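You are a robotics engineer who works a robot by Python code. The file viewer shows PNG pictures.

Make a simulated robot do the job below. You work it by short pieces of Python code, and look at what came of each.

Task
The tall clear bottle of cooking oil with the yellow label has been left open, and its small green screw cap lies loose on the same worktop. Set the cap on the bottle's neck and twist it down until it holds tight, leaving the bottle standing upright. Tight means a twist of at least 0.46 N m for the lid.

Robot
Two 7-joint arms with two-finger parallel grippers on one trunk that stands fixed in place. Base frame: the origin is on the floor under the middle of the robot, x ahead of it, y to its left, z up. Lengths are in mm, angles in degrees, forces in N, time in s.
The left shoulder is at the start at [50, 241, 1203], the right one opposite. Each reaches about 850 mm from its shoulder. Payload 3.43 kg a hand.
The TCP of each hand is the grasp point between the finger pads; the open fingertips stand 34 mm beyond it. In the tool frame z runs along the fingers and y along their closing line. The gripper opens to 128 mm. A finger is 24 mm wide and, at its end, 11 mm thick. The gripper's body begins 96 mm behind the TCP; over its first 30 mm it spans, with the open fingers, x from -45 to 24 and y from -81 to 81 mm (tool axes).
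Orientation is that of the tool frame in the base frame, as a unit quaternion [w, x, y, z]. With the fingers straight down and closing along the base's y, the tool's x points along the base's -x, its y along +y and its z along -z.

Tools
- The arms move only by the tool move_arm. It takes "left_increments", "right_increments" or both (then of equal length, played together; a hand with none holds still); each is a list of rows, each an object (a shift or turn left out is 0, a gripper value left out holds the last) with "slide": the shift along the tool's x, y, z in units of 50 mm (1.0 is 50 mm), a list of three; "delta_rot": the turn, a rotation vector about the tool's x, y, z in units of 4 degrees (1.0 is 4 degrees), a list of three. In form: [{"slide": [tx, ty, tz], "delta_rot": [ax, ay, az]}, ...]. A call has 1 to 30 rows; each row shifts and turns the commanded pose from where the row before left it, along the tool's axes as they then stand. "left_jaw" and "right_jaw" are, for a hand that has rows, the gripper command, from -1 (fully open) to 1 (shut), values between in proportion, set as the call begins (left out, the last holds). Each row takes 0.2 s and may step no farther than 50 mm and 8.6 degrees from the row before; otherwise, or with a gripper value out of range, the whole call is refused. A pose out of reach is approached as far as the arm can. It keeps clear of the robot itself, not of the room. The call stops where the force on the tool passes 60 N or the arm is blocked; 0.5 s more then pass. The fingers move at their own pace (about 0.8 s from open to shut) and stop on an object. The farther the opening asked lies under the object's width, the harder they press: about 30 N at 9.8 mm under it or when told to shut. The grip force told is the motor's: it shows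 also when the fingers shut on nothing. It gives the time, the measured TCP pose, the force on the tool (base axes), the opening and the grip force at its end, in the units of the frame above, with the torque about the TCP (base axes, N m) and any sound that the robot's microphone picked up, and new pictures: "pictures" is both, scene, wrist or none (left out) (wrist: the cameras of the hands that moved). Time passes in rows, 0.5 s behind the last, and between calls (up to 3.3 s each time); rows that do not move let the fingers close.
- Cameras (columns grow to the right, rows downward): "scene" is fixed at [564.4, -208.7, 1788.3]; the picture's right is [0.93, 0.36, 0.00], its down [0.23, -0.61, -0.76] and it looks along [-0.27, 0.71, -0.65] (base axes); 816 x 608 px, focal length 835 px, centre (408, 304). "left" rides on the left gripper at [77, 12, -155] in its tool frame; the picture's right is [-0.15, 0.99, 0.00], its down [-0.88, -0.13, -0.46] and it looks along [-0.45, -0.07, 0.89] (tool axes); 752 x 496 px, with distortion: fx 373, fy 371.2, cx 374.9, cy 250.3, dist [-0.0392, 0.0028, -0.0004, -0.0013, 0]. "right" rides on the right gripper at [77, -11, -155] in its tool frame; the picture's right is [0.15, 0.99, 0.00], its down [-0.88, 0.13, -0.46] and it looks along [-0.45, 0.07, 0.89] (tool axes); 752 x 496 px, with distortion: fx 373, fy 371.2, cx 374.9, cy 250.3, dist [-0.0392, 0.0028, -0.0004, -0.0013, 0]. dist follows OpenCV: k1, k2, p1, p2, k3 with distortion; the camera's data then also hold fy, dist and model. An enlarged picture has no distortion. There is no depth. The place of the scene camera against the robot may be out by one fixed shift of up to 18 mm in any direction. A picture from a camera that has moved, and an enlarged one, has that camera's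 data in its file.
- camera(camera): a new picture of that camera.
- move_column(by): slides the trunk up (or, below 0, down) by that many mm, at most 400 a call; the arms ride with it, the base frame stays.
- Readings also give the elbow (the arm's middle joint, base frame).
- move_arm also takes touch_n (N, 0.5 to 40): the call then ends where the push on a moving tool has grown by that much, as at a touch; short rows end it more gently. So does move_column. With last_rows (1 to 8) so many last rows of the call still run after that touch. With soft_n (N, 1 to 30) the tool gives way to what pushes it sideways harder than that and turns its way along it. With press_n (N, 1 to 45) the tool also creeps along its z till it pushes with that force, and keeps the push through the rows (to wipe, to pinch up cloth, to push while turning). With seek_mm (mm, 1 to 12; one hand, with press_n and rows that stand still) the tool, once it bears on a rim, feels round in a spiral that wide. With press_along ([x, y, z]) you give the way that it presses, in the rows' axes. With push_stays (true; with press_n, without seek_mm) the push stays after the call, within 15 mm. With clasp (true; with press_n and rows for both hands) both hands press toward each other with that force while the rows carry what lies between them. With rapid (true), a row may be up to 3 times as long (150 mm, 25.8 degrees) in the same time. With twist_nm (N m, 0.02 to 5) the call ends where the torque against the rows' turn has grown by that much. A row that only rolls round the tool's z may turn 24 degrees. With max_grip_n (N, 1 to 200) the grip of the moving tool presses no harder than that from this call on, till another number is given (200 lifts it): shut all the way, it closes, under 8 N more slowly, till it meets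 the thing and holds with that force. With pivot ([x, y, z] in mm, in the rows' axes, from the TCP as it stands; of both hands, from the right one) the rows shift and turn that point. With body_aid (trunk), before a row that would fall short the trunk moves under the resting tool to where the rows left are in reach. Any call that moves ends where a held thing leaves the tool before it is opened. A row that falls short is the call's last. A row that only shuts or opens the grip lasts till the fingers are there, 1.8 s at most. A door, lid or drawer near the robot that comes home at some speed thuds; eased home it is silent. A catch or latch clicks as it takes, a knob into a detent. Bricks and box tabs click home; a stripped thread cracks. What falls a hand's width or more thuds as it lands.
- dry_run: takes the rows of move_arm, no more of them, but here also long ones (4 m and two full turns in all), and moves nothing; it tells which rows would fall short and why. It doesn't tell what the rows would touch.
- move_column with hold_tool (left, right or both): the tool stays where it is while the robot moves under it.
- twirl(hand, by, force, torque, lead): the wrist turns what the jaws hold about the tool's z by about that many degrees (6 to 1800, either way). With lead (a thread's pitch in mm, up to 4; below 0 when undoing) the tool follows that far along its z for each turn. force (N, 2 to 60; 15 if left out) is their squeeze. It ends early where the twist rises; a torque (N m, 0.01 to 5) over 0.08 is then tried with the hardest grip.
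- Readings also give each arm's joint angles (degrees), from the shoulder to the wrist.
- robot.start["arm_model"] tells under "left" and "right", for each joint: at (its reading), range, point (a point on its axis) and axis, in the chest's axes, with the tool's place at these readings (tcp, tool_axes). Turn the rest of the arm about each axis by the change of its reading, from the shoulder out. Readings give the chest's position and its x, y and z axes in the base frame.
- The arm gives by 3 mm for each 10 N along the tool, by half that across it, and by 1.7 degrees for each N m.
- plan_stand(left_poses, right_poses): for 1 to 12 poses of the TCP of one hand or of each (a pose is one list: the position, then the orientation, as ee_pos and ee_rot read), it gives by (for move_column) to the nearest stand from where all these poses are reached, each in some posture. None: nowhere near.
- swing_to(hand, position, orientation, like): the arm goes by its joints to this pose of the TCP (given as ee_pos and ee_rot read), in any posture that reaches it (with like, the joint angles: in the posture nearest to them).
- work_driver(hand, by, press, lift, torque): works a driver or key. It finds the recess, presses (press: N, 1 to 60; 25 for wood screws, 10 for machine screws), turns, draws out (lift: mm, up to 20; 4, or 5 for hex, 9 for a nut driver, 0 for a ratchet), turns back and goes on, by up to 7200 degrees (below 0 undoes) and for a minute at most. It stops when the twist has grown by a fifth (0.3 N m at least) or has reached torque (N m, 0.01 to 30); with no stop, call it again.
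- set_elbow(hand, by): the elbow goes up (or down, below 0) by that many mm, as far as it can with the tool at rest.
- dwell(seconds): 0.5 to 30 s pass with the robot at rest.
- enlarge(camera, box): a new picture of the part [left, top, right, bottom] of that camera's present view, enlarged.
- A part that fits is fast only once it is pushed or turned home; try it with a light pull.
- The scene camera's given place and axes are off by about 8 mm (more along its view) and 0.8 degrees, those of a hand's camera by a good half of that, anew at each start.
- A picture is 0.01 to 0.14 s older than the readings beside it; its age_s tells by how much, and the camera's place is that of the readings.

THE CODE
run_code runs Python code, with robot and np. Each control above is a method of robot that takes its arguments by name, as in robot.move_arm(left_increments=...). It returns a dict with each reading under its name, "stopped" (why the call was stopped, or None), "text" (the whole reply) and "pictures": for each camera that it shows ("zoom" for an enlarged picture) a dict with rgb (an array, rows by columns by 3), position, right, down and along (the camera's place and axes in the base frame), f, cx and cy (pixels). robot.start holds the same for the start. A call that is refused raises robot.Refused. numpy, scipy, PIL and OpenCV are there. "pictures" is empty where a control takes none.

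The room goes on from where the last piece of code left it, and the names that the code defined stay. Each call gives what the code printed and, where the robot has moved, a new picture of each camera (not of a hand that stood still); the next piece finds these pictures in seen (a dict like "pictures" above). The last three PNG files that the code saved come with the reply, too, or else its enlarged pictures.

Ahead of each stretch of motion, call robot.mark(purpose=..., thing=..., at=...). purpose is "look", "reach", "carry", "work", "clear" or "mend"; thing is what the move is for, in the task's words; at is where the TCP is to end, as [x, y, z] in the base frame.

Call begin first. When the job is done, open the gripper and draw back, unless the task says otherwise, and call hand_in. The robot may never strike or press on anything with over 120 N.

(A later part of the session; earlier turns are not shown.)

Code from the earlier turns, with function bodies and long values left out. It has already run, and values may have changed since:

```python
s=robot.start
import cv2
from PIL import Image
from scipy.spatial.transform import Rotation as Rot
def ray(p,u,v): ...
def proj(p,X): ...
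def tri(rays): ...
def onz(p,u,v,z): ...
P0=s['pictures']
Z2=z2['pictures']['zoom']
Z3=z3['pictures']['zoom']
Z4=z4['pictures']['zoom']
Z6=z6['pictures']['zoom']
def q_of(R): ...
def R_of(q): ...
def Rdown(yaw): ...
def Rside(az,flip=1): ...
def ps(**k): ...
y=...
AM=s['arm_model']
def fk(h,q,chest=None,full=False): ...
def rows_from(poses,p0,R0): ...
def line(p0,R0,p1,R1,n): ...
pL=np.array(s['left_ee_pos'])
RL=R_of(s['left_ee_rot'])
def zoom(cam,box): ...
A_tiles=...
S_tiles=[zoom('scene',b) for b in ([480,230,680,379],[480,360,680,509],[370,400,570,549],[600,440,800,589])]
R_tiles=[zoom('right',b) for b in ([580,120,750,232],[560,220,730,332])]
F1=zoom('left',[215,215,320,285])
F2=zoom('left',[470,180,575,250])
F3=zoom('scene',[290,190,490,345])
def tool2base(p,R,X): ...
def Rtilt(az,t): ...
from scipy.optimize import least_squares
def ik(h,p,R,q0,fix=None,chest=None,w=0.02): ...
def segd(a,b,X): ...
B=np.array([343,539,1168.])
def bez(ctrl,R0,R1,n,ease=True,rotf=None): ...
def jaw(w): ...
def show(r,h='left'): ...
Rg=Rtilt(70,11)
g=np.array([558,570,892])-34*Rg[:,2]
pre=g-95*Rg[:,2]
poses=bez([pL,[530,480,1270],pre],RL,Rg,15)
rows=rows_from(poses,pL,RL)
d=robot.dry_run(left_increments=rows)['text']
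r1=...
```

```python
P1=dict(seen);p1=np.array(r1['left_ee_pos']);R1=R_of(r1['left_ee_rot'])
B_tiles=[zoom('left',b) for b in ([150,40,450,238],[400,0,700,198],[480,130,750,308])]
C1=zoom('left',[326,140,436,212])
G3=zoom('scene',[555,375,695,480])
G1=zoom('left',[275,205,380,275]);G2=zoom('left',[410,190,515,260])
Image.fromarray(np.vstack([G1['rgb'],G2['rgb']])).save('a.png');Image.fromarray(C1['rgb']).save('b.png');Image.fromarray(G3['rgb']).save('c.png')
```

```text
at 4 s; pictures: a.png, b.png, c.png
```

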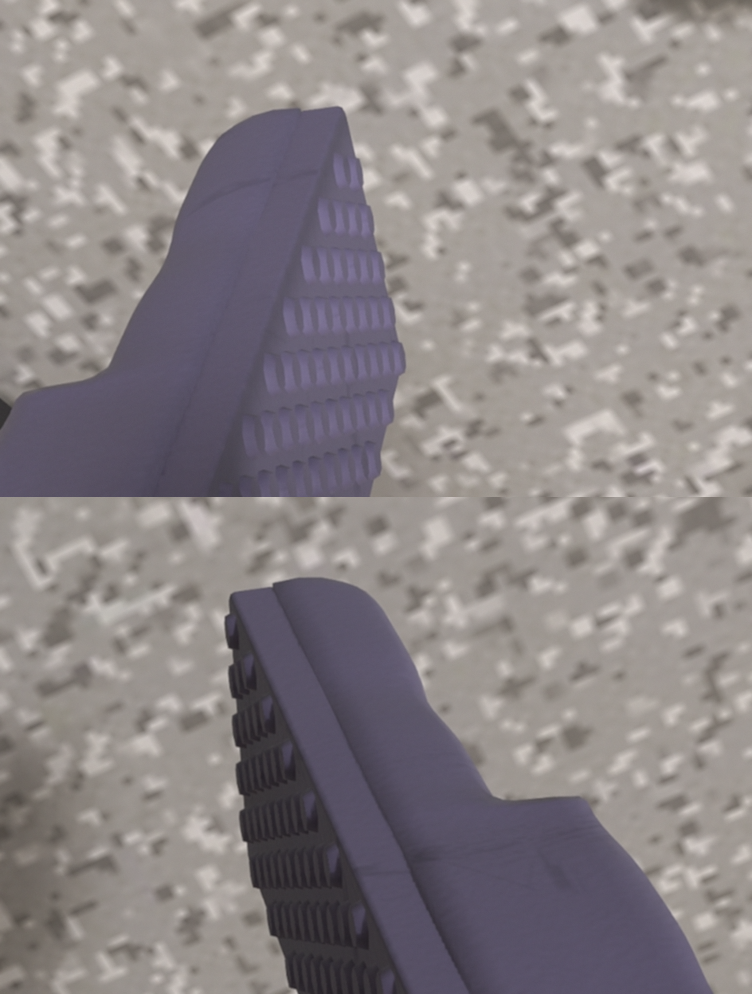

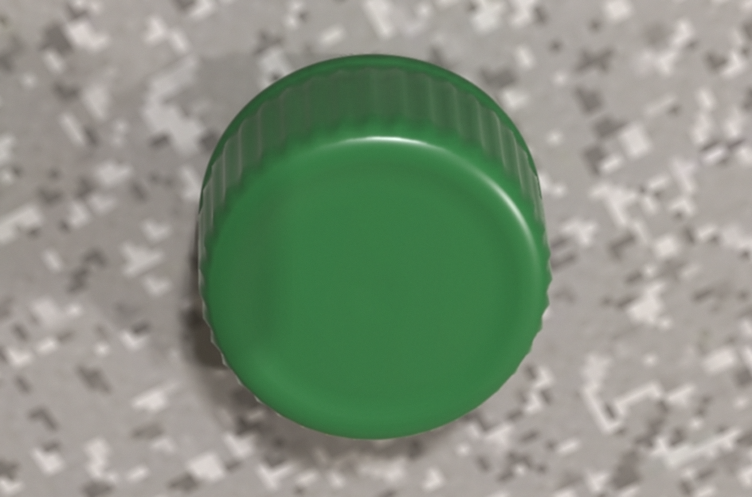

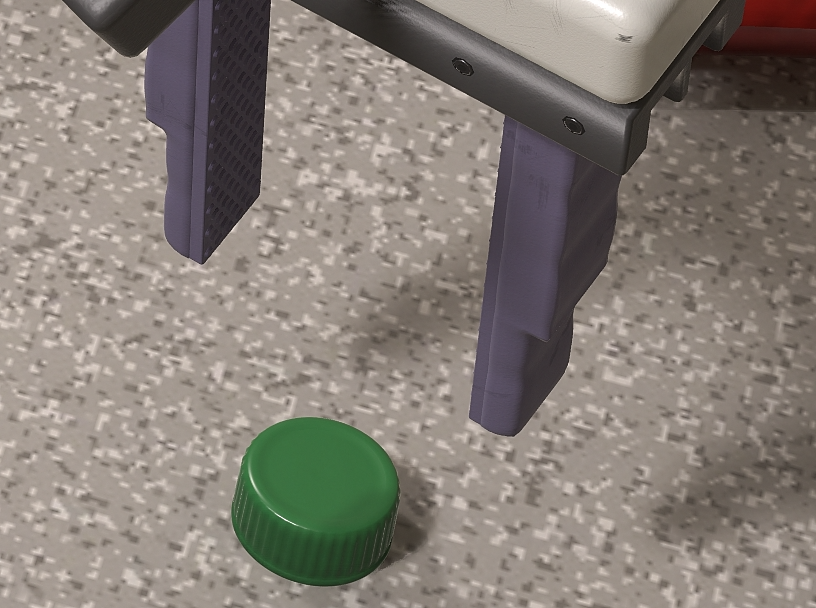

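```python
def corr(p,c):
    A=np.stack([p['right'],p['down'],p['along']],1);U,_,Vt=np.linalg.svd(A);A=U@Vt
    q=dict(p);q['position']=p['position']+A@c[:3];A2=A@Rot.from_rotvec(c[3:6],degrees=True).as_matrix()
    q['right'],q['down'],q['along']=A2.T;return q
def pj(p,X):
    X=np.atleast_2d(X)-p['position'];w=X@p['along']
    return np.stack([p['cx']+p['f']*(X@p['right'])/w,p['cy']+p.get('fy',p['f'])*(X@p['down'])/w],1)
def onzs(p,uv,z):
    d=np.outer((uv[:,0]-p['cx'])/p['f'],p['right'])+np.outer((uv[:,1]-p['cy'])/p.get('fy',p['f']),p['down'])+p['along']
    return p['position']+d*((z-p['position'][2])/d[:,2])[:,None]
res=0.6;xs=np.arange(250,800,res);ys=np.arange(420,950,res);GX,GY=np.meshgrid(xs,ys)
def rect(p,z):
    uv=pj(p,np.stack([GX.ravel(),GY.ravel(),np.full(GX.size,z)],1)).astype(np.float32)
    g=cv2.cvtColor(p['rgb'],cv2.COLOR_RGB2GRAY)
    return cv2.GaussianBlur(cv2.remap(g,uv[:,0].reshape(GX.shape),uv[:,1].reshape(GX.shape),cv2.INTER_LINEAR),(0,0),1.0)
sift=cv2.SIFT_create(contrastThreshold=0.02)
def feats(p,z=888):
    k,d=sift.detectAndCompute(rect(p,z),None);xy=np.array([q.pt for q in k])*res+[250,420]
    return xy,d,pj(p,np.c_[xy,np.full(len(xy),z)])
FE={}
def match(pa,pb):
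    for p in (pa,pb):
        if id(p) not in FE: FE[id(p)]=feats(p)
    xa,da,ua=FE[id(pa)];xb,db,ub=FE[id(pb)]
    m=cv2.BFMatcher().knnMatch(da,db,k=4);I=[]
    for mm in m:
        for x in mm[:3]:
            if x.distance<0.8*mm[3].distance and np.linalg.norm(xa[x.queryIdx]-xb[x.trainIdx])<35: I.append((x.queryIdx,x.trainIdx));break
    if len(I)<15: return None
    I=np.array(I);H,inl=cv2.findHomography(xa[I[:,0]],xb[I[:,1]],cv2.RANSAC,0.5)
    if H is None or inl.sum()<15: return None
    I=I[inl[:,0]>0];n=len(I);I=I[np.random.RandomState(0).permutation(n)[:40]]
    return ua[I[:,0]],ub[I[:,1]],n
M=[]
for (ca,La),(cb,Lb) in ((('L0',A_tiles),('L1',B_tiles)),(('L0',A_tiles),('S',S_tiles)),(('L1',B_tiles),('S',S_tiles)),(('R',R_tiles),('S',S_tiles))):
    for pa in La:
        for pb in Lb:
            m=match(pa,pb)
            if m: M.append((ca,pa,m[0],cb,pb,m[1]));print(ca,cb,m[2],end='; ')
# pad corners: (cam key, picture, pose idx, sx, sy, gap, uv)
PO=[(pL,RL),(p1,R1)]
PC=[('L0',F1,0,1,-1,128.0,(392,87)),('L0',F1,0,-1,-1,128.0,(468,343)),('L0',F2,0,1,1,128.0,(204,111)),('L0',F2,0,-1,1,128.0,(205,385)),
    ('L1',G1,1,1,-1,65.7,(344,105)),('L1',G2,1,1,1,65.7,(230,95)),
    ('S',F3,0,1,1,128.0,(446,214)),('S',F3,0,-1,1,128.0,(534,232)),('S',G3,1,1,1,65.7,(202,265)),('S',G3,1,-1,1,65.7,(260,194)),('S',G3,1,1,-1,65.7,(469,420))]
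def resid(x):
    cL,cS,cR,zt,hw,tz,go=x[:6],x[6:12],x[12:18],x[18],x[19],x[20],x[21]
    C={'L0':cL+x[22:28],'L1':cL+x[28:34],'S':cS,'R':cR};r=[]
    for ca,pa,ua,cb,pb,ub in M:
        r.append(((onzs(corr(pa,C[ca]),ua,zt)-onzs(corr(pb,C[cb]),ub,zt))[:,:2]/0.5).ravel())
    for c,p,i,sx,sy,gp,uv in PC:
        q=corr(p,cS if c=='S' else cL);X=tool2base(*PO[i],[sx*hw,sy*(gp/2+go),tz])
        r.append((pj(q,X)[0]-uv)*((X[0]-q['position'])@q['along'])/q['f']/(0.4 if c=='S' else 0.2))
    r+= [cL/[3,3,3,.4,.4,.4],cS/[12,12,15,.7,.7,.7],cR/[3,3,3,.4,.4,.4],[(hw-11.5)/1,(tz-34)/.5,go/1],x[22:28]/[.2,.2,.2,.05,.05,.05],x[28:34]/[.2,.2,.2,.05,.05,.05]]
    return np.concatenate(r)
x0=np.zeros(34);x0[18:21]=[888,12,34]
sol=least_squares(resid,x0,loss='soft_l1');x=sol.x;sd=np.sqrt(np.diag(np.linalg.inv(sol.jac.T@sol.jac)))
np.set_printoptions(suppress=True,precision=2,linewidth=150)
print();print(x);print(sd);nt=sum(len(m[2])*2 for m in M);print('tex rms',sol.fun[:nt].std()*.5,sol.fun[nt:nt+22])
cL,cS,cR,ZT=x[:6],x[6:12],x[12:18],x[18]
print('mouth',tri([ray(corr(Z6,cS),414,204),ray(corr(Z3,cL),577,350)]))
print('cap top',tri([ray(corr(Z2,cS),411,249),ray(corr(Z4,cR),407,285),ray(corr(C1,cL),377,283)]))
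```

```text
L0 L1 18; L0 L1 36; L0 L1 15; L0 L1 824; L0 L1 259; L0 L1 405; L0 L1 275; L0 L1 395; L0 L1 760; L0 S 23; L0 S 543; L0 S 1205; L0 S 27; L0 S 1236; L0 S 800; L0 S 117; L0 S 1746; L0 S 506; L0 S 228; L0 S 1092; L1 S 551; L1 S 29; L1 S 868; L1 S 945; L1 S 654; L1 S 632; L1 S 753; L1 S 196; R S 94; R S 670; R S 51; R S 2580; R S 1069; R S 139; 
[ -3.32  -3.59  -8.49   0.08  -0.45  -0.1    8.55  -2.95 -10.8    0.47  -0.77   0.37   2.56   1.96  11.87   0.33  -0.04   0.36 909.57  11.57  34.16
   0.8    0.07  -0.09  -0.01   0.02  -0.05  -0.01  -0.24  -0.    -0.03  -0.01   0.    -0.01]
[0.28 0.33 0.74 0.04 0.07 0.09 1.39 0.63 0.91 0.02 0.08 0.07 0.69 0.84 1.01 0.04 0.05 0.09 0.76 0.18 0.53 0.19 0.21 0.21 0.2  0.04 0.05 0.04 0.27
 0.17 0.2  0.04 0.04 0.04]
tex rms 0.04832586561426714 [ 1.02  2.91  0.59 -1.04  0.8   4.14  0.44  1.32 -2.39 -2.3  -3.29 -1.05  2.88 -1.34  1.06 -0.99  0.01  1.03 -0.47  1.75 -0.68  0.19]
mouth (array([ 335.77,  533.75, 1181.08]), [0.1, 0.1])
cap top (array([549.51, 550.58, 927.32]), [0.7, 0.3, 0.8])
at 4 s; pictures: none, as the robot has not moved
```

```python
def camintool(P,p,R):
    A=np.stack([P['right'],P['down'],P['along']],1);return R.T@(P['position']-p),R.T@A
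np.set_printoptions(precision=4)
for P,p,R in ((P0['left'],pL,RL),(F1,pL,RL),(F2,pL,RL),(P1['left'],p1,R1),(G1,p1,R1)):
    a,b=camintool(P,p,R);print(a,b.T.ravel())
print(fk('left',r1['left_joint angles']),p1,R1)
print(camintool(P0['right'],np.array(s['right_ee_pos']),R_of(s['right_ee_rot'])))
```

```text
[  79.1677   11.3587 -154.9587] [-0.1478  0.989   0.0012 -0.8809 -0.1312 -0.4548 -0.4497 -0.0682  0.8906]
[  79.1677   11.3587 -154.9587] [-0.1478  0.989   0.0012 -0.8809 -0.1312 -0.4548 -0.4497 -0.0682  0.8906]
[  79.1677   11.3587 -154.9587] [-0.1478  0.989   0.0012 -0.8809 -0.1312 -0.4548 -0.4497 -0.0682  0.8906]
[  78.2915   11.9588 -156.0239] [-0.1458  0.9893  0.0023 -0.8815 -0.1289 -0.4542 -0.449  -0.0682  0.8909]
[  78.2915   11.9588 -156.0239] [-0.1458  0.9893  0.0023 -0.8815 -0.1289 -0.4542 -0.449  -0.0682  0.8909]
(array([ 547.7597,  546.5649, 1016.5991]), array([[-0.3406, -0.9381,  0.0631],
       [-0.9214,  0.3463,  0.1762],
       [-0.1872,  0.0019, -0.9823]])) [ 548.4  545.9 1016.7] [[-0.3423 -0.9375  0.0634]
 [-0.9205  0.3481  0.1775]
 [-0.1885  0.0024 -0.9821]]
(array([  79.676 ,  -11.9464, -156.524 ]), array([[ 0.1478, -0.8802, -0.4511],
       [ 0.989 ,  0.1311,  0.0683],
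       [-0.001 , -0.4561,  0.8899]]))
at 4 s; pictures: none, as the robot has not moved
```

```python
def orth(A):
    U,_,Vt=np.linalg.svd(A);return U@Vt
ct=[camintool(P0['left'],pL,RL),camintool(P1['left'],p1,R1)]
ct_p=np.mean([c[0] for c in ct],0);ct_R=orth(np.mean([c[1] for c in ct],0))
def toolfrom(P):
    A=orth(np.stack([P['right'],P['down'],P['along']],1));R=A@ct_R.T;return P['position']-R@ct_p,R
PO=[toolfrom(P0['left']),toolfrom(P1['left'])]
sol=least_squares(resid,x,loss='soft_l1');x=sol.x;sd=np.sqrt(np.diag(np.linalg.inv(sol.jac.T@sol.jac)))
np.set_printoptions(precision=2)
print(x);print(sd);print(sol.fun[nt:nt+22])
cL,cS,cR,ZT=x[:6],x[6:12],x[12:18],x[18]
print('mouth',tri([ray(corr(Z6,cS),414,204),ray(corr(Z3,cL),577,350)]))
print('cap top',tri([ray(corr(Z2,cS),411,249),ray(corr(Z4,cR),407,285),ray(corr(C1,cL),377,283)]))
def green(p,th=14):
    a=cv2.GaussianBlur(p['rgb'],(0,0),1).astype(int);m=((a[...,1]-a[...,0]>th)&(a[...,1]-a[...,2]>th)).astype(np.uint8)
    return cv2.morphologyEx(m,cv2.MORPH_OPEN,np.ones((3,3)))
def hullpts(p):
    c=max(cv2.findContours(green(p),cv2.RETR_EXTERNAL,cv2.CHAIN_APPROX_NONE)[0],key=cv2.contourArea);return c[:,0].astype(float)
th=np.linspace(0,2*np.pi,180,endpoint=False);D=np.stack([np.cos(th[::3]),np.sin(th[::3])],1)
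def capmodel(rb,rt,h,fr=1.5):
    prof=[(rb,0),(rb,1),(rt,h-fr),(rt-.3*fr,h-.3*fr),(rt-fr,h)]
    return np.vstack([np.stack([r*np.cos(th),r*np.sin(th),np.full(len(th),z)],1) for r,z in prof])
V=[(corr(Z2,cS),hullpts(Z2)),(corr(Z4,cR),hullpts(Z4)),(corr(C1,cL+x[28:34]),hullpts(C1))]
def fc(v):
    X=capmodel(*v[3:7])+v[:3];r=[]
    for p,h in V: r.append(((pj(p,X)@D.T).max(0)-(h@D.T).max(0))*((v[:3]-p['position'])@p['along'])/p['f'])
    return np.concatenate(r)
sc=least_squares(fc,[549,551,910,16,16,17,1.5]);print(sc.x,sc.fun.std());CAP=sc.x
```

```text
[ -3.39  -3.58  -8.69   0.09  -0.49  -0.06   7.95  -2.91 -10.42   0.49  -0.74   0.38   2.78   1.83  11.8    0.34  -0.04   0.39 909.95  11.87  34.
   0.9    0.14  -0.05   0.04   0.02  -0.01  -0.02  -0.05   0.05  -0.1   -0.02   0.03  -0.02]
[0.21 0.3  0.63 0.04 0.05 0.07 1.14 0.56 0.86 0.02 0.07 0.05 0.63 0.75 0.87 0.04 0.04 0.07 0.68 0.13 0.49 0.15 0.25 0.2  0.2  0.04 0.04 0.04 0.18
 0.17 0.23 0.04 0.04 0.04]
[ 0.07 -0.44  0.35 -1.89  0.14  0.99 -0.21  0.82 -0.75 -0.25 -0.13  0.14  1.64 -0.42  1.23  0.23 -0.44  0.13 -0.16 -0.2  -0.46 -0.63]
mouth (array([ 335.74,  533.45, 1181.46]), [0.0, 0.0])
cap top (array([549.38, 550.23, 927.93]), [0.8, 0.4, 0.8])
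[549.59 550.53 910.25  17.94  17.68  17.67   1.67] 0.17989634193253812
at 4 s; pictures: none, as the robot has not moved
```

```python
B=np.array([335.7,533.5,1181.5]);ZT=910.0
for az in (70,):
  for t in (0,2,4):
    R=Rtilt(az,t);g=np.array([549.6,550.5,913])-34*R[:,2]
    poses=bez([p1,g+[0,0,40],g],R1,R,6)
    print(t,az,robot.dry_run(left_increments=rows_from(poses,p1,R1))['text'])
    for cz in (1201.8,1180):
      for j2 in (147,137,130):
        ch=[-.4,1.1,cz]
        q,e=ik('left',g,R,[-60,j2,20,50,150,-60,30],fix=(1,j2),chest=ch)
        P,_,pts=fk('left',q,full=True,chest=ch)
        print('   ',cz,q.round(0),round(e,1),pts[3].round(0),'forearm-neck',round(segd(pts[3],pts[5],B)),round(segd(pts[4],pts[5],B)))
Fz=zoom('scene',[300,140,690,430])
_,_,pts=fk('left',r1['left_joint angles'],full=True);q=corr(Fz,cS);print(pj(q,pts[3:]),[(p-q['position'])@q['along']/q['f'] for p in pts[3:]])
```

```text
0 70 left hand would fall short: row 6 (row 6: joint 1, 2, 5 at its end (1 is at the shoulder); short by 6.0 mm and 1.0 degrees; another posture of the arm reaches the last pose; with body_aid the robot looks for a place from which the rows are in reach)
    1201.8 [-66. 145.   1.  45. 164. -65.  44.] 5.0 [ 290.  420. 1287.] forearm-neck 106 111
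    1201.8 [-66. 144.   4.  45. 161. -65.  45.] 5.0 [ 287.  423. 1286.] forearm-neck 103 108
    1201.8 [-66. 143.   6.  45. 158. -66.  47.] 5.2 [ 285.  428. 1285.] forearm-neck 100 105
    1180 [-66. 145.   2.  41. 164. -70.  44.] 0.8 [ 291.  418. 1266.] forearm-neck 100 104
    1180 [-66. 142.  10.  41. 154. -71.  47.] 1.5 [ 283.  429. 1263.] forearm-neck 91 94
    1180 [-66. 141.  14.  42. 150. -71.  49.] 2.1 [ 279.  435. 1261.] forearm-neck 87 90
2 70 every row is in reach
    1201.8 [-66. 146.   0.  45. 164. -64.  45.] 1.0 [ 293.  415. 1288.] forearm-neck 110 116
    1201.8 [-66. 142.   9.  46. 154. -65.  49.] 1.6 [ 284.  429. 1285.] forearm-neck 101 105
    1201.8 [-66. 141.  12.  46. 149. -65.  51.] 2.2 [ 280.  434. 1283.] forearm-neck 97 101
    1180 [-64. 146.  -1.  44. 164. -67.  45.] 0.0 [ 291.  414. 1275.] forearm-neck 106 111
    1180 [-66. 138.  22.  44. 139. -71.  53.] 0.1 [ 272.  444. 1259.] forearm-neck 82 83
    1180 [-66. 137.  24.  45. 137. -71.  54.] 0.8 [ 270.  447. 1258.] forearm-neck 79 80
4 70 every row is in reach
    1201.8 [-64. 147.  -1.  48. 162. -61.  47.] 0.0 [ 292.  413. 1296.] forearm-neck 115 120
    1201.8 [-66. 139.  19.  48. 140. -65.  55.] 0.2 [ 273.  443. 1281.] forearm-neck 93 96
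    1201.8 [-66. 138.  21.  49. 138. -66.  56.] 0.8 [ 271.  446. 1280.] forearm-neck 91 93
    1180 [-62. 147.  -1.  48. 161. -64.  47.] 0.0 [ 287.  412. 1285.] forearm-neck 110 115
    1180 [-64. 137.  22.  48. 136. -69.  56.] 0.0 [ 267.  447. 1265.] forearm-neck 84 85
    1180 [-66. 134.  31.  49. 127. -71.  59.] 0.3 [ 261.  457. 1255.] forearm-neck 74 73
[[112.88 129.01]
 [306.44 159.82]
 [688.27 304.24]
 [682.13 375.48]] [np.float64(0.5002664104898319), np.float64(0.5007134839067291), np.float64(0.499646089178639), np.float64(0.5228795590503023)]
at 4 s; pictures: scene, 072_zoom.png
```

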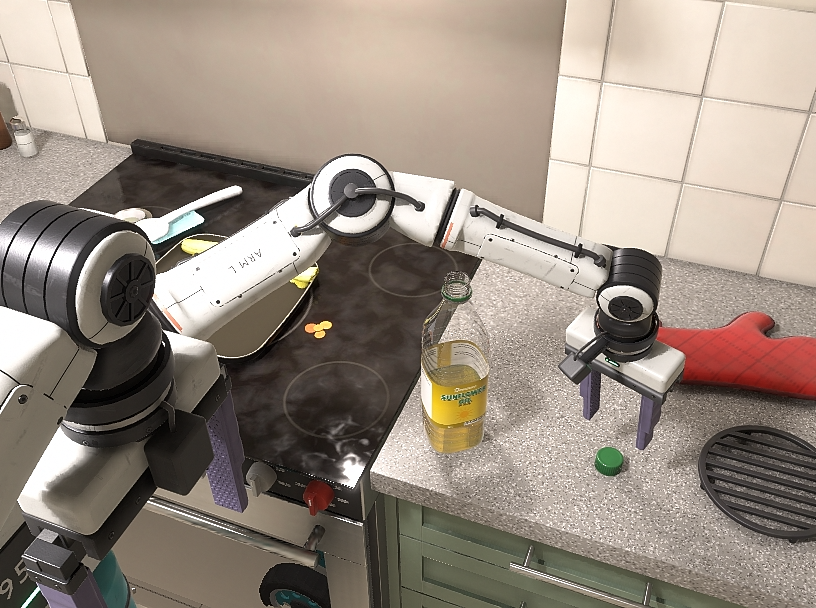

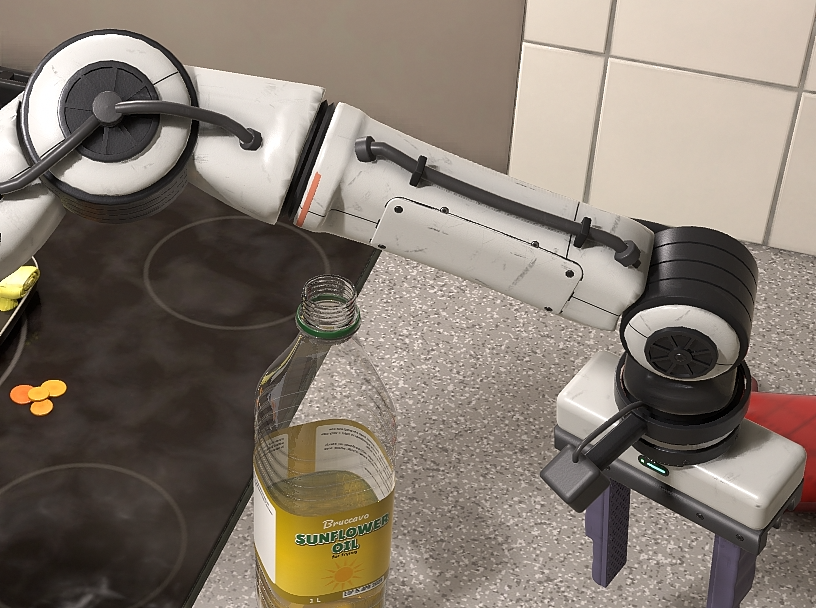

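```python
def sim(h,q,poses,chest):
    q=np.array(q,float);out=[]
    for p,R in poses:
        q,e=ik(h,p,R,q,chest=chest,w=0.01);out.append((q,e,fk(h,q,chest,True)[2]))
    return out
o=sim('left',s['left_joint angles'],bez([pL,[530,480,1270],pre],RL,Rg,15),s['chest position']);print(o[-1][0],r1['left_joint angles'])
Rv=Rdown(70);g=np.array([549.6,550.5,947.5])
for dz in (25,30,40):
    ch=[-.4,1.1,1201.8-dz];pa=p1-[0,0,dz]
    o=sim('left',r1['left_joint angles'],bez([pa,g+[0,0,20],g],R1,Rv,6),ch)
    print(dz,o[-1][0],o[-1][1],[round(segd(a[2][4],a[2][5],B)) for a in o])
    print(robot.dry_run(left_increments=rows_from(bez([p1,g+[0,0,20+dz],g+[0,0,dz]],R1,Rv,6),p1,R1))['text'])
```

```text
[-53.56 137.8   19.24  57.92 127.35 -67.59  64.52] [-54.5, 135.6, 23.7, 58.4, 123.0, -69.2, 65.7]
25 [-66.   145.43   2.    39.93 163.89 -71.03  43.87] 0.23866879522899956 [103, 96, 88, 80, 84, 103]
every row is in reach
30 [-66.   142.55  10.57  39.65 154.54 -72.81  46.87] 0.03279654856435107 [100, 93, 86, 79, 79, 92]
every row is in reach
40 [-66.   139.7   19.79  39.43 144.89 -75.53  49.73] 0.012330472468896958 [93, 88, 82, 75, 70, 79]
every row is in reach
at 4 s; pictures: scene
```

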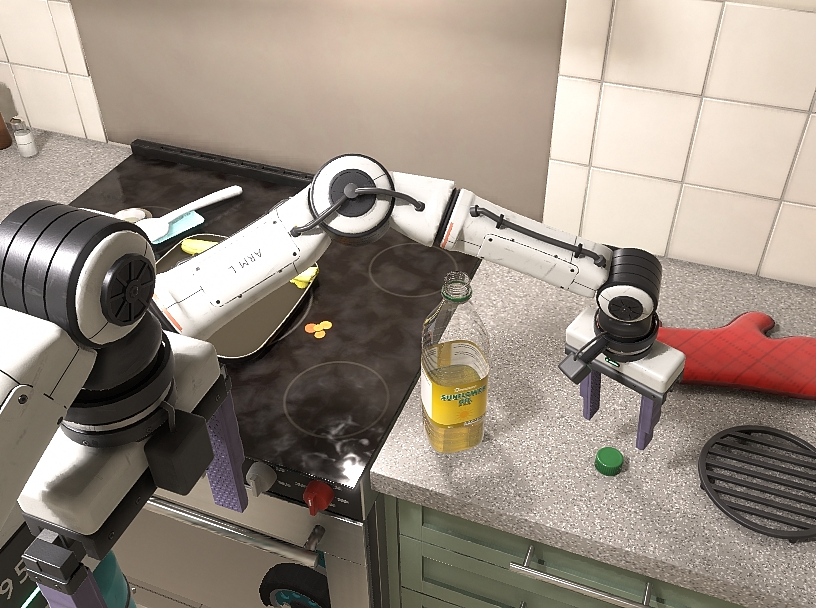

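```python
pc,Rc=toolfrom(P1['left']);print(pc,p1)
poses=bez([pc,g+[0,0,45],g+[0,0,32]],Rc,Rv,5)
r2=robot.move_arm(left_increments=rows_from(poses,pc,Rc),pictures='wrist');show(r2)
def upd(r):
    global ct_p,ct_R
    P=r['pictures']['left'] if 'left' in r.get('pictures',{}) else robot.camera(camera='left')['pictures']['left']
    ct.append(camintool(P,np.array(r['left_ee_pos']),R_of(r['left_ee_rot'])))
    p,R=toolfrom(P);print('tool',p,'z',R[:,2]*57.3,'tip',p+34*R[:,2],'yaw',np.degrees(np.arctan2(-R[1,0],-R[0,0])).round(1),'camintool',ct[-1][0]);return p,R
pc,Rc=upd(r2)
_,_,pts=fk('left',r2['left_joint angles'],np.array(r2['chest position'])-[0,0,32],True);print('forearm-neck after descent',segd(pts[4],pts[5],B),segd(pts[3],pts[4],B))
C2=zoom('left',[300,150,470,262]);C3=zoom('scene',[555,410,665,492])
for p,c in ((C2,cL),(C3,cS)):
    q=corr(p,c);X=capmodel(*CAP[3:7])+CAP[:3];e=((pj(q,X)@D.T).max(0)-(hullpts(p)@D.T).max(0))*((CAP[:3]-q['position'])@q['along'])/q['f'];print(e[::15])
```

```text
[ 548.22  546.27 1017.27] [ 548.4  545.9 1016.7]
{'stopped': None, 'time_s': 5.0, 'left_ee_pos': [551.6, 550.9, 980.2], 'left_ee_rot': [0.004, -0.575, 0.818, 0.0], 'left_contact_force': [-0.8, -0.2, -0.8], 'left_ft_torque': [0.0, 0.02, 0.01], 'left_finger_gap': 65.5, 'left_grip_force': 0.1, 'left_joint angles': [-66.3, 140.5, 16.7, 39.7, 147.9, -73.9, 49.0], 'left_elbow': [278.8, 438.4, 1281.5], "left joints allow a turn about the tool's z of": [220.0, -120.0], 'trunk travel left (down, up)': [-374.0, 27.0], 'chest position': [0.1, 0.2, 1201.8], 'chest axes': [[1.0, 0.0, 0.0], [0.0, 1.0, -0.0001], [0.0, 0.0001, 1.0]]}
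tool [549.91 552.41 980.13] z [  0.14   0.27 -57.3 ] tip [549.99 552.56 946.13] yaw 70.1 camintool [  77.67   13.27 -155.57]
forearm-neck after descent 85.33828851121704 85.63526875288531
[-0.85 -0.88  1.11  0.88]
[ 0.2  -0.1   0.25  0.19]
at 5 s; pictures: scene, left, 079_zoom.png, 080_zoom.png
```

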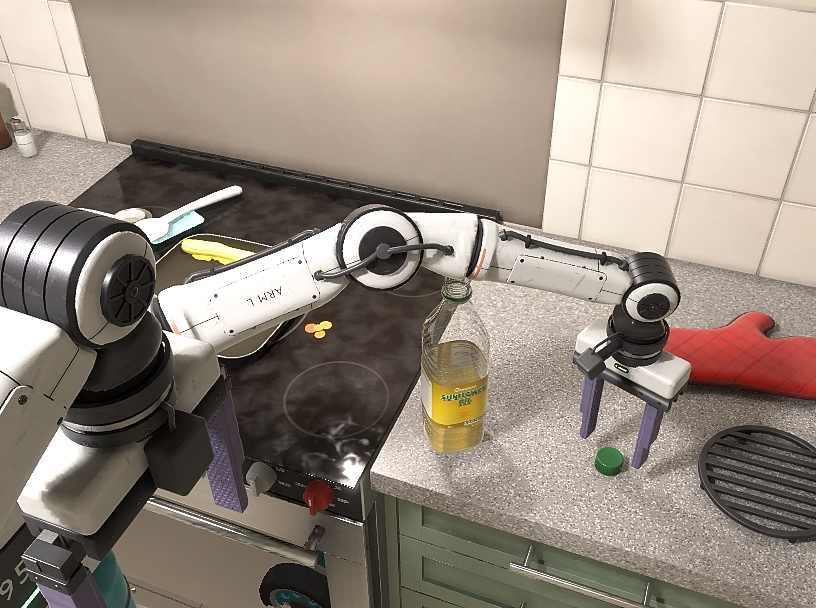

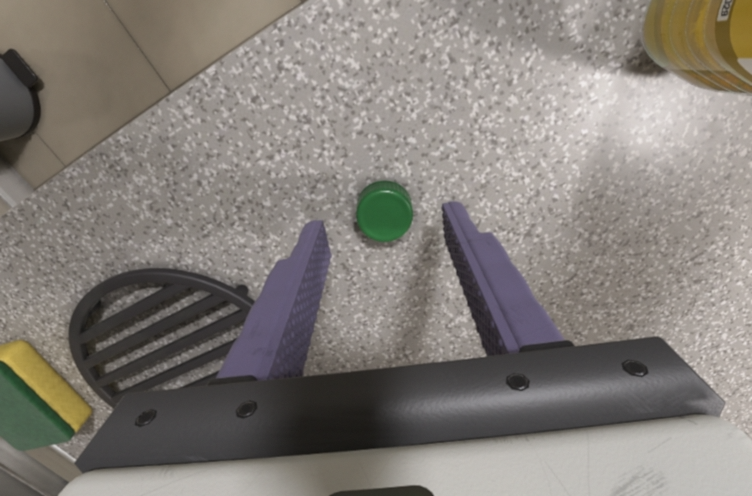

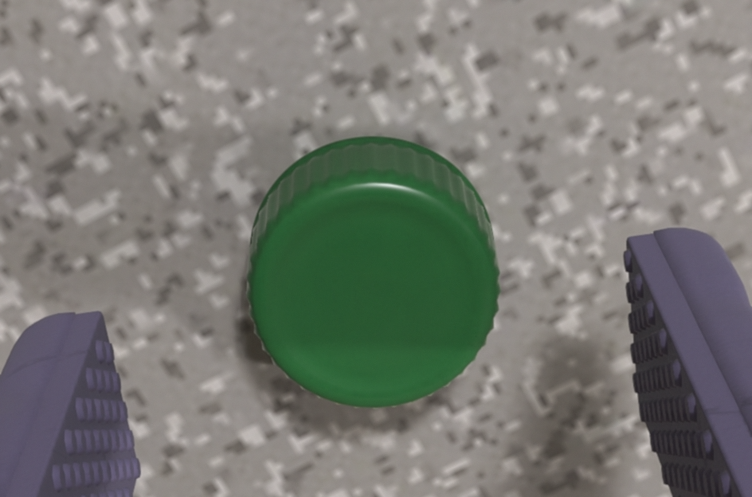

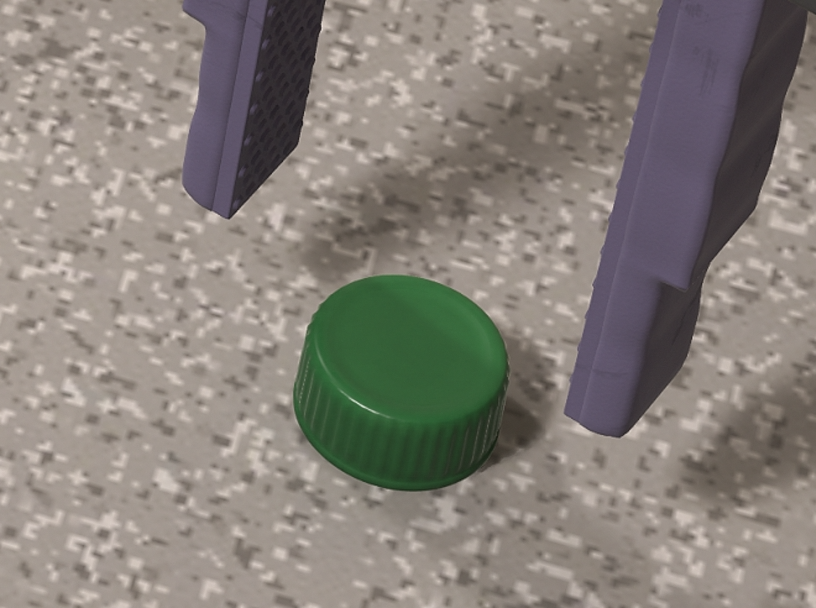

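```python
ST=[dict(p=pL,R=RL,P=P0['left']),dict(p=p1,R=R1,P=P1['left'])]
MM=[({'L0':0,'L1':1}[m[0]],m[1],m[2],{'L1':1,'S':'S'}[m[3]],m[4],m[5]) for m in M if m[0]!='R' and len(m[2])>=36]
PCL=[(p,sx,sy,gp,uv) for c,p,i,sx,sy,gp,uv in PC if c!='S'];PCS=[(p,i,sx,sy,gp,uv) for c,p,i,sx,sy,gp,uv in PC if c=='S']
def addst(r,boxes):
    T=[zoom('left',b) for b in boxes];ST.append(dict(p=np.array(r['left_ee_pos']),R=R_of(r['left_ee_rot']),P=T[0]));i=len(ST)-1
    for pa in T:
        for pb in S_tiles:
            m=match(pa,pb)
            if m and m[2]>60: MM.append((i,pa,m[0],'S',pb,m[1]));print(m[2],end=' ')
    return i
def rv(v): return Rot.from_rotvec(v,degrees=True).as_matrix()
def lg(R): return Rot.from_matrix(R).as_rotvec(degrees=True)
def stp(y,i): return ST[i]['p']+y[22+6*i:25+6*i],rv(y[25+6*i:28+6*i])@ST[i]['R']
def handcam(y,P,p,R):
    q=dict(P);q['position']=p+R@(ct_p+ct_R@y[:3]);q['right'],q['down'],q['along']=(R@ct_R@rv(y[3:6])).T;return q
def cam(y,k,P): return corr(P,y[6:12]) if k=='S' else handcam(y,P,*stp(y,k))
def res2(y):
    zt,hw,tz,go=y[18:22];r=[]
    for p,sx,sy,gp,uv in PCL:
        q=handcam(y,p,np.zeros(3),np.eye(3));X=np.array([sx*hw,sy*(gp/2+go),tz]);r.append((pj(q,X)[0]-uv)*((X-q['position'])@q['along'])/q['f']/.2)
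    for p,i,sx,sy,gp,uv in PCS:
        q=cam(y,'S',p);X=tool2base(*stp(y,i),[sx*hw,sy*(gp/2+go),tz])[0];r.append((pj(q,X)[0]-uv)*((X-q['position'])@q['along'])/q['f']/.35)
    for i,S in enumerate(ST):
        p,R=stp(y,i);P=S['P'];A=orth(np.stack([P['right'],P['down'],P['along']],1))
        r+=[y[22+6*i:25+6*i]/.6,y[25+6*i:28+6*i]/.12,(p+R@(ct_p+y[12:15])-P['position'])/.6,lg(A.T@R@ct_R@rv(y[15:18]))/.12]
    for a,pa,ua,b,pb,ub in MM: r.append(((onzs(cam(y,a,pa),ua,zt)-onzs(cam(y,b,pb),ub,zt))[:,:2]/0.25).ravel())
    r+=[y[:6]/[4,4,8,.5,.5,.5],y[6:12]/[12,12,15,.7,.7,.7],[(hw-11.8)/.5,(tz-34)/.4,go/1]]
    return np.concatenate(r)
def solve():
    global y
    y=np.r_[y,np.zeros(22+6*len(ST)-len(y))];so=least_squares(res2,y,loss='soft_l1');y=so.x
    print('\n',y[:22]);print('pads',so.fun[:2*len(PCL)+2*len(PCS)]);return so
y=np.r_[cL,cS,np.zeros(6),x[18:22]]
i2=addst(r2,[[150,30,450,228],[400,0,700,198]])
PCS+=[(C3,i2,1,1,65.7,(228,219)),(C3,i2,-1,1,65.7,(299,147)),(C3,i2,1,-1,65.7,(564,413))]
so=solve()
V=[(cam(y,'S',Z2),hullpts(Z2)),(cam(y,1,C1),hullpts(C1)),(cam(y,2,C2),hullpts(C2))]
sc=least_squares(fc,CAP);CAP=sc.x;print(CAP,sc.fun.std())
pc,Rc=stp(y,2);print('tool',pc,Rc[:,2]*57.3,'tip',pc+34*Rc[:,2],'cap in tool',Rc.T@(CAP[:3]-pc))
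B=tri([ray(cam(y,'S',Z6),414,204),ray(cam(y,0,Z3),577,350)]);print(B);B=B[0]
```

```text
334 469 636 556 
 [ -3.32  -3.51  -8.72   0.12  -0.5    0.06   7.35  -3.05 -11.46   0.47  -0.69   0.43  -0.42   0.56  -0.05   0.03   0.03   0.09 909.48  11.88  34.04
   0.91]
pads [-0.15  0.23  0.36 -1.2  -0.45  0.32 -0.55  0.17 -1.08  0.11 -0.62 -0.21  0.91 -0.46  0.45  0.18 -0.41 -0.03 -0.25 -0.52 -0.29 -1.37 -0.51  0.4
 -0.7  -2.21 -0.55  0.29]
[550.18 550.4  909.37  17.94  17.64  16.88   0.23] 0.16379644557952283
tool [550.78 550.89 980.14] [  0.23   0.25 -57.3 ] tip [550.92 551.04 946.14] cap in tool [ 1.05  0.56 70.76]
(array([ 335.91,  533.72, 1181.01]), [0.1, 0.1])
at 5 s; pictures: 082_zoom.png, 083_zoom.png
```

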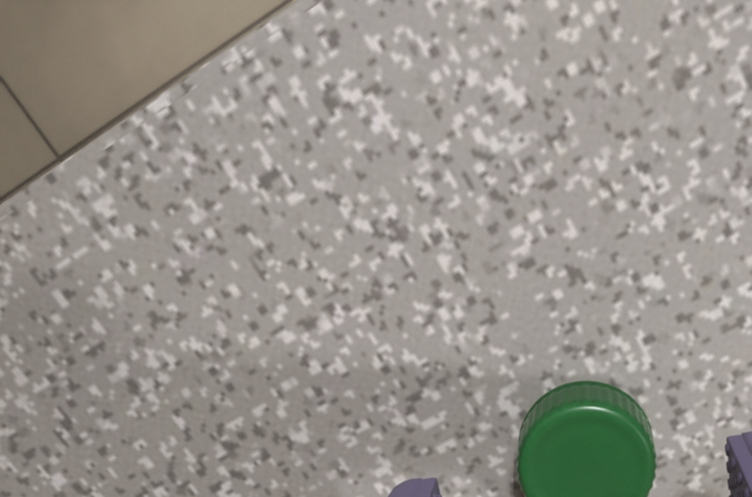

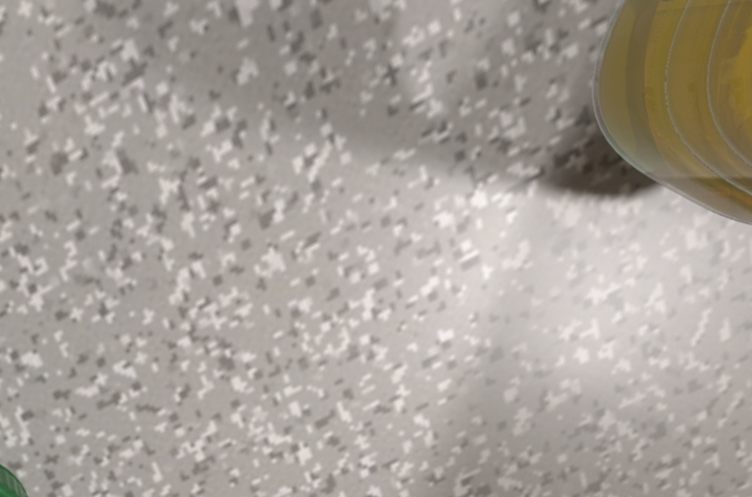

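```python
robot.mark(purpose='reach',thing='green screw cap',at=[550.2,550.4,946.6])
r3=robot.move_column(by=-33.5);show(r3)
if r3['stopped'] is None and abs(r3['left_contact_force'][2])<4:
    r4=robot.move_arm(left_increments=[{'slide':[1.0/50,0.5/50,0]},{},{},{}],left_jaw=1);show(r4)
C4=zoom('left',[320,185,450,271]);C5=zoom('scene',[565,425,655,492])
```

```text
{'stopped': None, 'time_s': 6.0, 'left_ee_pos': [551.0, 551.6, 948.6], 'left_ee_rot': [0.002, -0.575, 0.818, 0.0], 'left_contact_force': [0.0, 0.4, 0.2], 'left_ft_torque': [0.02, -0.01, 0.0], 'left_finger_gap': 65.5, 'left_grip_force': 0.1, 'left_joint angles': [-66.3, 140.5, 16.9, 39.8, 147.7, -73.8, 49.2], 'left_elbow': [280.8, 432.6, 1248.1], 'trunk travel left (down, up)': [-340.0, 61.0], 'chest position': [0.8, 0.5, 1168.5], 'chest axes': [[1.0, 0.0, 0.0002], [0.0, 1.0, 0.0], [-0.0002, 0.0, 1.0]]}
{'stopped': None, 'time_s': 7.3, 'left_ee_pos': [549.6, 550.3, 948.2], 'left_ee_rot': [0.002, -0.575, 0.818, 0.0], 'left_contact_force': [-0.1, 1.0, 0.7], 'left_mean force': [-0.05, 0.13, -0.15], 'left_ft_torque': [-0.03, -0.02, -0.04], 'left_finger_gap': 35.4, 'left_grip_force': 30.3, 'left_joint angles': [-65.9, 140.4, 16.8, 40.6, 147.5, -73.5, 49.5], 'left_elbow': [278.8, 435.3, 1250.1], "left joints allow a turn about the tool's z of": [220.0, -120.0], 'trunk travel left (down, up)': [-340.0, 61.0], 'chest position': [0.9, 0.5, 1168.5], 'chest axes': [[1.0, 0.0, 0.0], [0.0, 1.0, 0.0], [0.0, 0.0, 1.0]]}
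at 7 s; pictures: scene, right, left, 086_zoom.png, 087_zoom.png
```

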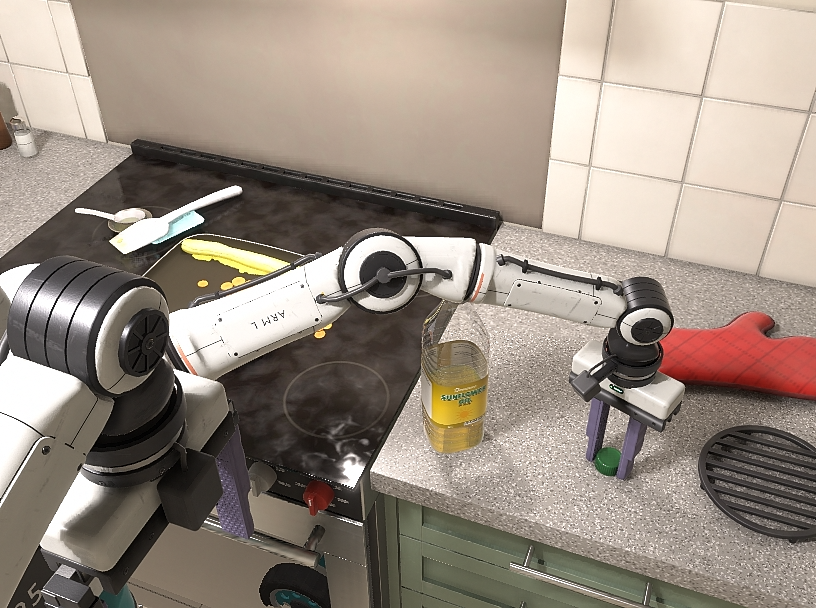

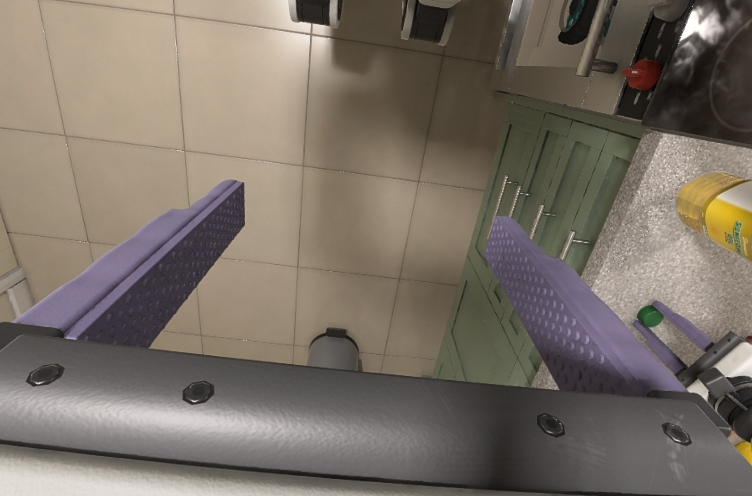

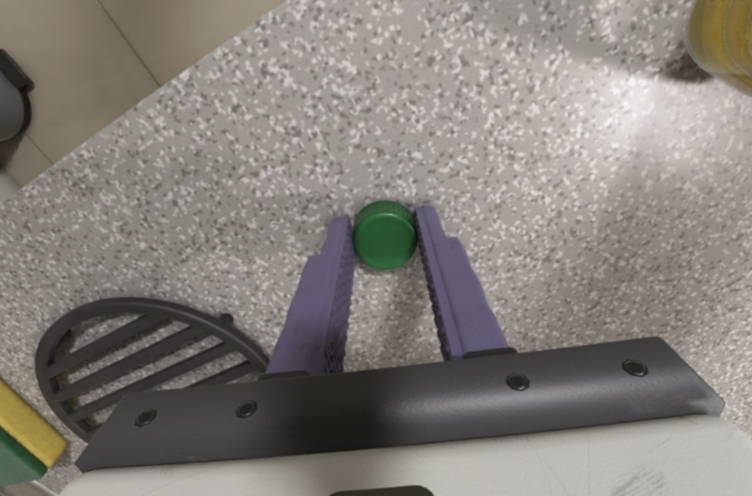

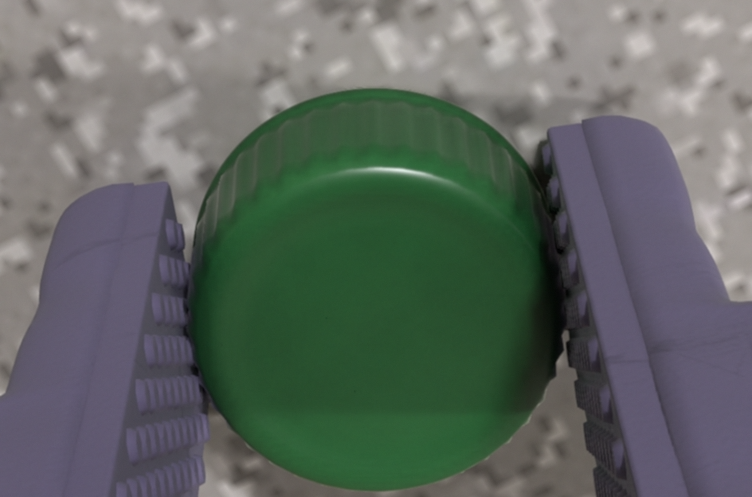

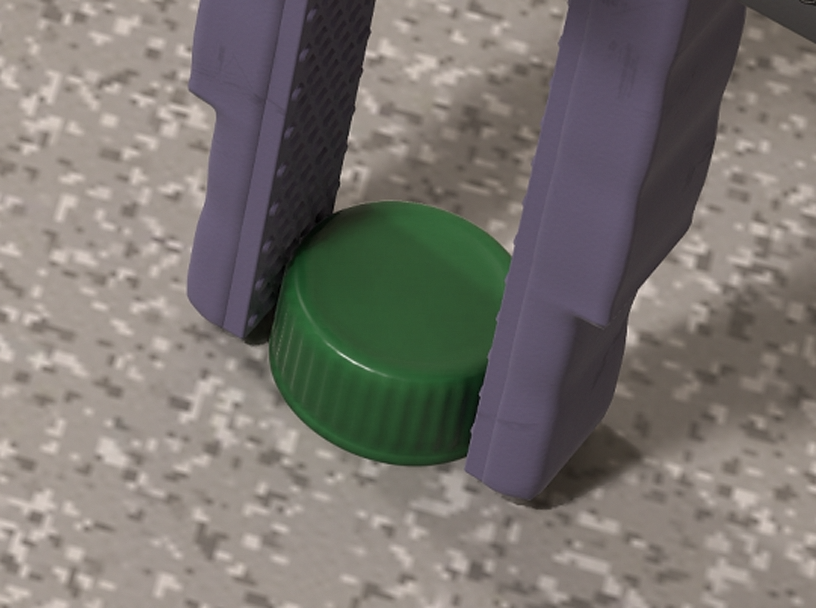

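```python
def capintool(P):
    global V
    q=handcam(y,P,np.zeros(3),Rdown(0));h=hullpts(P)
    def f(v):
        X=capmodel(*CAP[3:7])+v
        return ((pj(q,X)@D.T).max(0)-(h@D.T).max(0))*((v-q['position'])@q['along'])/q['f']
    so=least_squares(f,[0,0,-38.],loss='soft_l1',f_scale=.2)
    so2=least_squares(lambda v:f(np.r_[v,-38.6]),[0,0.],loss='soft_l1',f_scale=.2)
    return Rdown(0).T@so.x,Rdown(0).T@np.r_[so2.x,-38.6],so.fun.std()
print(capintool(C4))
p4=np.array(r4['left_ee_pos']);R4=R_of(r4['left_ee_rot']);pc=(p4+toolfrom(C4)[0])/2
above=np.array([B[0],B[1],B[2]+38.6+14])
for yaw in (150,165,180):
    poses=bez([pc,pc+[0,0,170],[500,545,1300],above+[0,0,75],above],R4,Rdown(yaw),20,rotf=lambda t:Rdown(70.2+(yaw-70.2)*np.clip((t-.05)/.9,0,1)))
    o=sim('left',r4['left_joint angles'],poses,r4['chest position'])
    rows=rows_from(poses,pc,R4)
    print(yaw,o[-1][0],o[-1][2][3],robot.dry_run(left_increments=rows)['text'],max(np.linalg.norm(r['slide']) for r in rows),max(np.linalg.norm(r['delta_rot'])*4 for r in rows))
for (p,R),a in zip(poses,o): print(p.round(0),round(np.linalg.norm(p[:2]-B[:2])),round(p[2]-38.6-B[2]),round(segd(a[2][4],a[2][5],B)),a[0].round(0))
```

```text
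(array([-0.8 ,  0.05, 37.88]), array([-1.09,  0.01, 38.6 ]), np.float64(0.5538793737252385))
150 [  1.97 145.8  -14.78  75.41 146.3  -95.83 129.66] [  61.54  420.07 1422.54] every row is in reach 0.6951958844284036 5.5305833333333405
165 [  1.73 146.52 -15.63  75.41 147.2  -95.41 144.02] [  62.45  417.13 1424.54] every row is in reach 0.6951958844284036 6.570166666666696
180 [  1.72 146.56 -15.68  75.41 147.26 -95.39 158.99] [  62.51  416.96 1424.65] every row is in reach 0.6951958844284037 7.609750000000011
[550. 551. 967.] 215 -253 93 [-64. 141.  17.  39. 147. -76.  49.]
[549. 551. 991.] 214 -229 104 [-62. 141.  16.  38. 147. -79.  51.]
[ 547.  550. 1019.] 211 -201 118 [-59. 142.  15.  37. 148. -82.  55.]
[ 543.  550. 1050.] 207 -170 135 [-56. 143.  14.  36. 148. -86.  60.]
[ 536.  549. 1083.] 201 -137 153 [-53. 143.  13.  35. 148. -90.  66.]
[ 527.  549. 1116.] 192 -103 172 [-50. 144.  11.  33. 149. -94.  72.]
[ 516.  548. 1149.] 180 -71 191 [-47. 145.  10.  32. 149. -97.  78.]
[ 501.  546. 1180.] 166 -40 211 [ -43.  146.    8.   32.  149. -101.   85.]
[ 484.  545. 1207.] 148 -13 230 [ -38.  146.    6.   34.  149. -103.   92.]
[ 464.  543. 1230.] 129 11 250 [ -33.  146.    4.   36.  149. -105.  100.]
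[ 444.  542. 1249.] 108 29 268 [ -28.  147.    1.   40.  149. -106.  108.]
[ 423.  540. 1262.] 87 42 285 [ -23.  147.   -2.   45.  149. -106.  115.]
[ 403.  539. 1270.] 67 50 298 [ -17.  147.   -4.   50.  149. -105.  123.]
[ 384.  537. 1273.] 48 53 306 [ -12.  147.   -6.   55.  149. -105.  131.]
[ 368.  536. 1271.] 32 52 311 [  -8.  147.   -8.   60.  148. -103.  138.]
[ 355.  535. 1266.] 19 47 311 [  -5.  147.  -11.   64.  148. -102.  145.]
[ 346.  534. 1259.] 10 40 308 [  -2.  147.  -12.   68.  148. -100.  151.]
[ 340.  534. 1251.] 4 31 302 [ -0. 147. -14.  71. 148. -98. 156.]
[ 337.  534. 1242.] 1 22 295 [  1. 147. -15.  74. 148. -97. 159.]
[ 336.  534. 1234.] 0 14 287 [  2. 147. -16.  75. 147. -95. 159.]
at 7 s; pictures: scene
```

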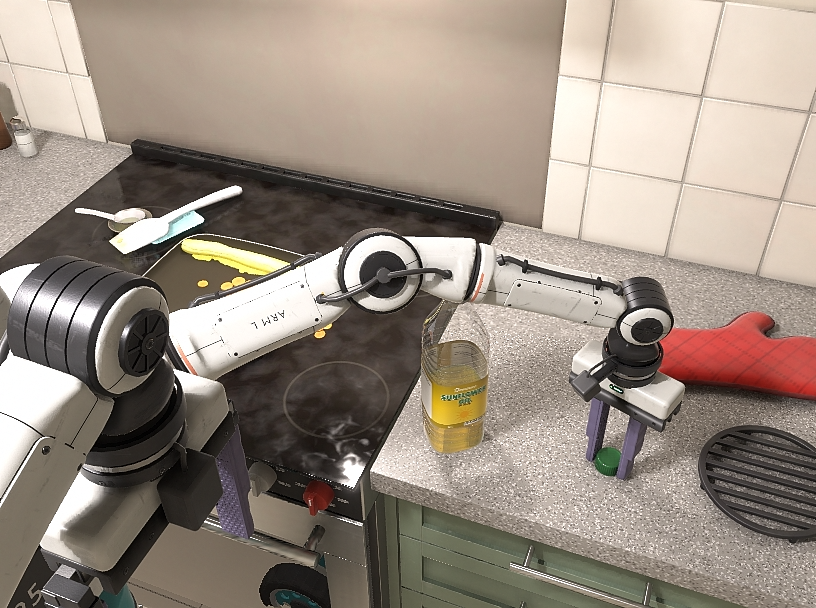

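```python
yaw=176;capT=np.array([-0.8,0,38.4])
above=B+[0,0,14]-Rdown(yaw)@capT
poses=bez([pc,pc+[0,0,170],[500,545,1295],above+[0,0,70],above],R4,Rdown(yaw),20,rotf=lambda t:Rdown(70.2+(yaw-70.2)*np.clip((t-.05)/.9,0,1)))
rows=rows_from(poses,pc,R4)
robot.mark(purpose='carry',thing='green screw cap',at=(above-[0,0,20]).round(1).tolist())
r5=robot.move_arm(left_increments=rows);show(r5);print(above)
C6=zoom('left',[305,165,465,271]);C7=zoom('scene',[417,235,507,312])
```

```text
{'stopped': None, 'time_s': 11.7, 'left_ee_pos': [335.9, 530.6, 1234.8], 'left_ee_rot': [0.0, 0.999, -0.034, 0.0], 'left_contact_force': [0.6, 0.6, 0.5], 'left_ft_torque': [-0.03, 0.01, 0.02], 'left_finger_gap': 35.4, 'left_grip_force': 30.1, 'left_joint angles': [3.5, 135.9, -2.1, 75.4, 134.4, -102.5, 164.2], 'left_elbow': [56.9, 456.4, 1392.5], "left joints allow a turn about the tool's z of": [340.0, -10.0], 'trunk travel left (down, up)': [-340.0, 61.0], 'chest position': [0.9, 0.6, 1168.2], 'chest axes': [[1.0, 0.0, -0.0001], [0.0, 1.0, -0.0001], [0.0001, 0.0001, 1.0]]}
[ 336.71  533.67 1233.41]
at 12 s; pictures: scene, left, 094_zoom.png, 095_zoom.png
```

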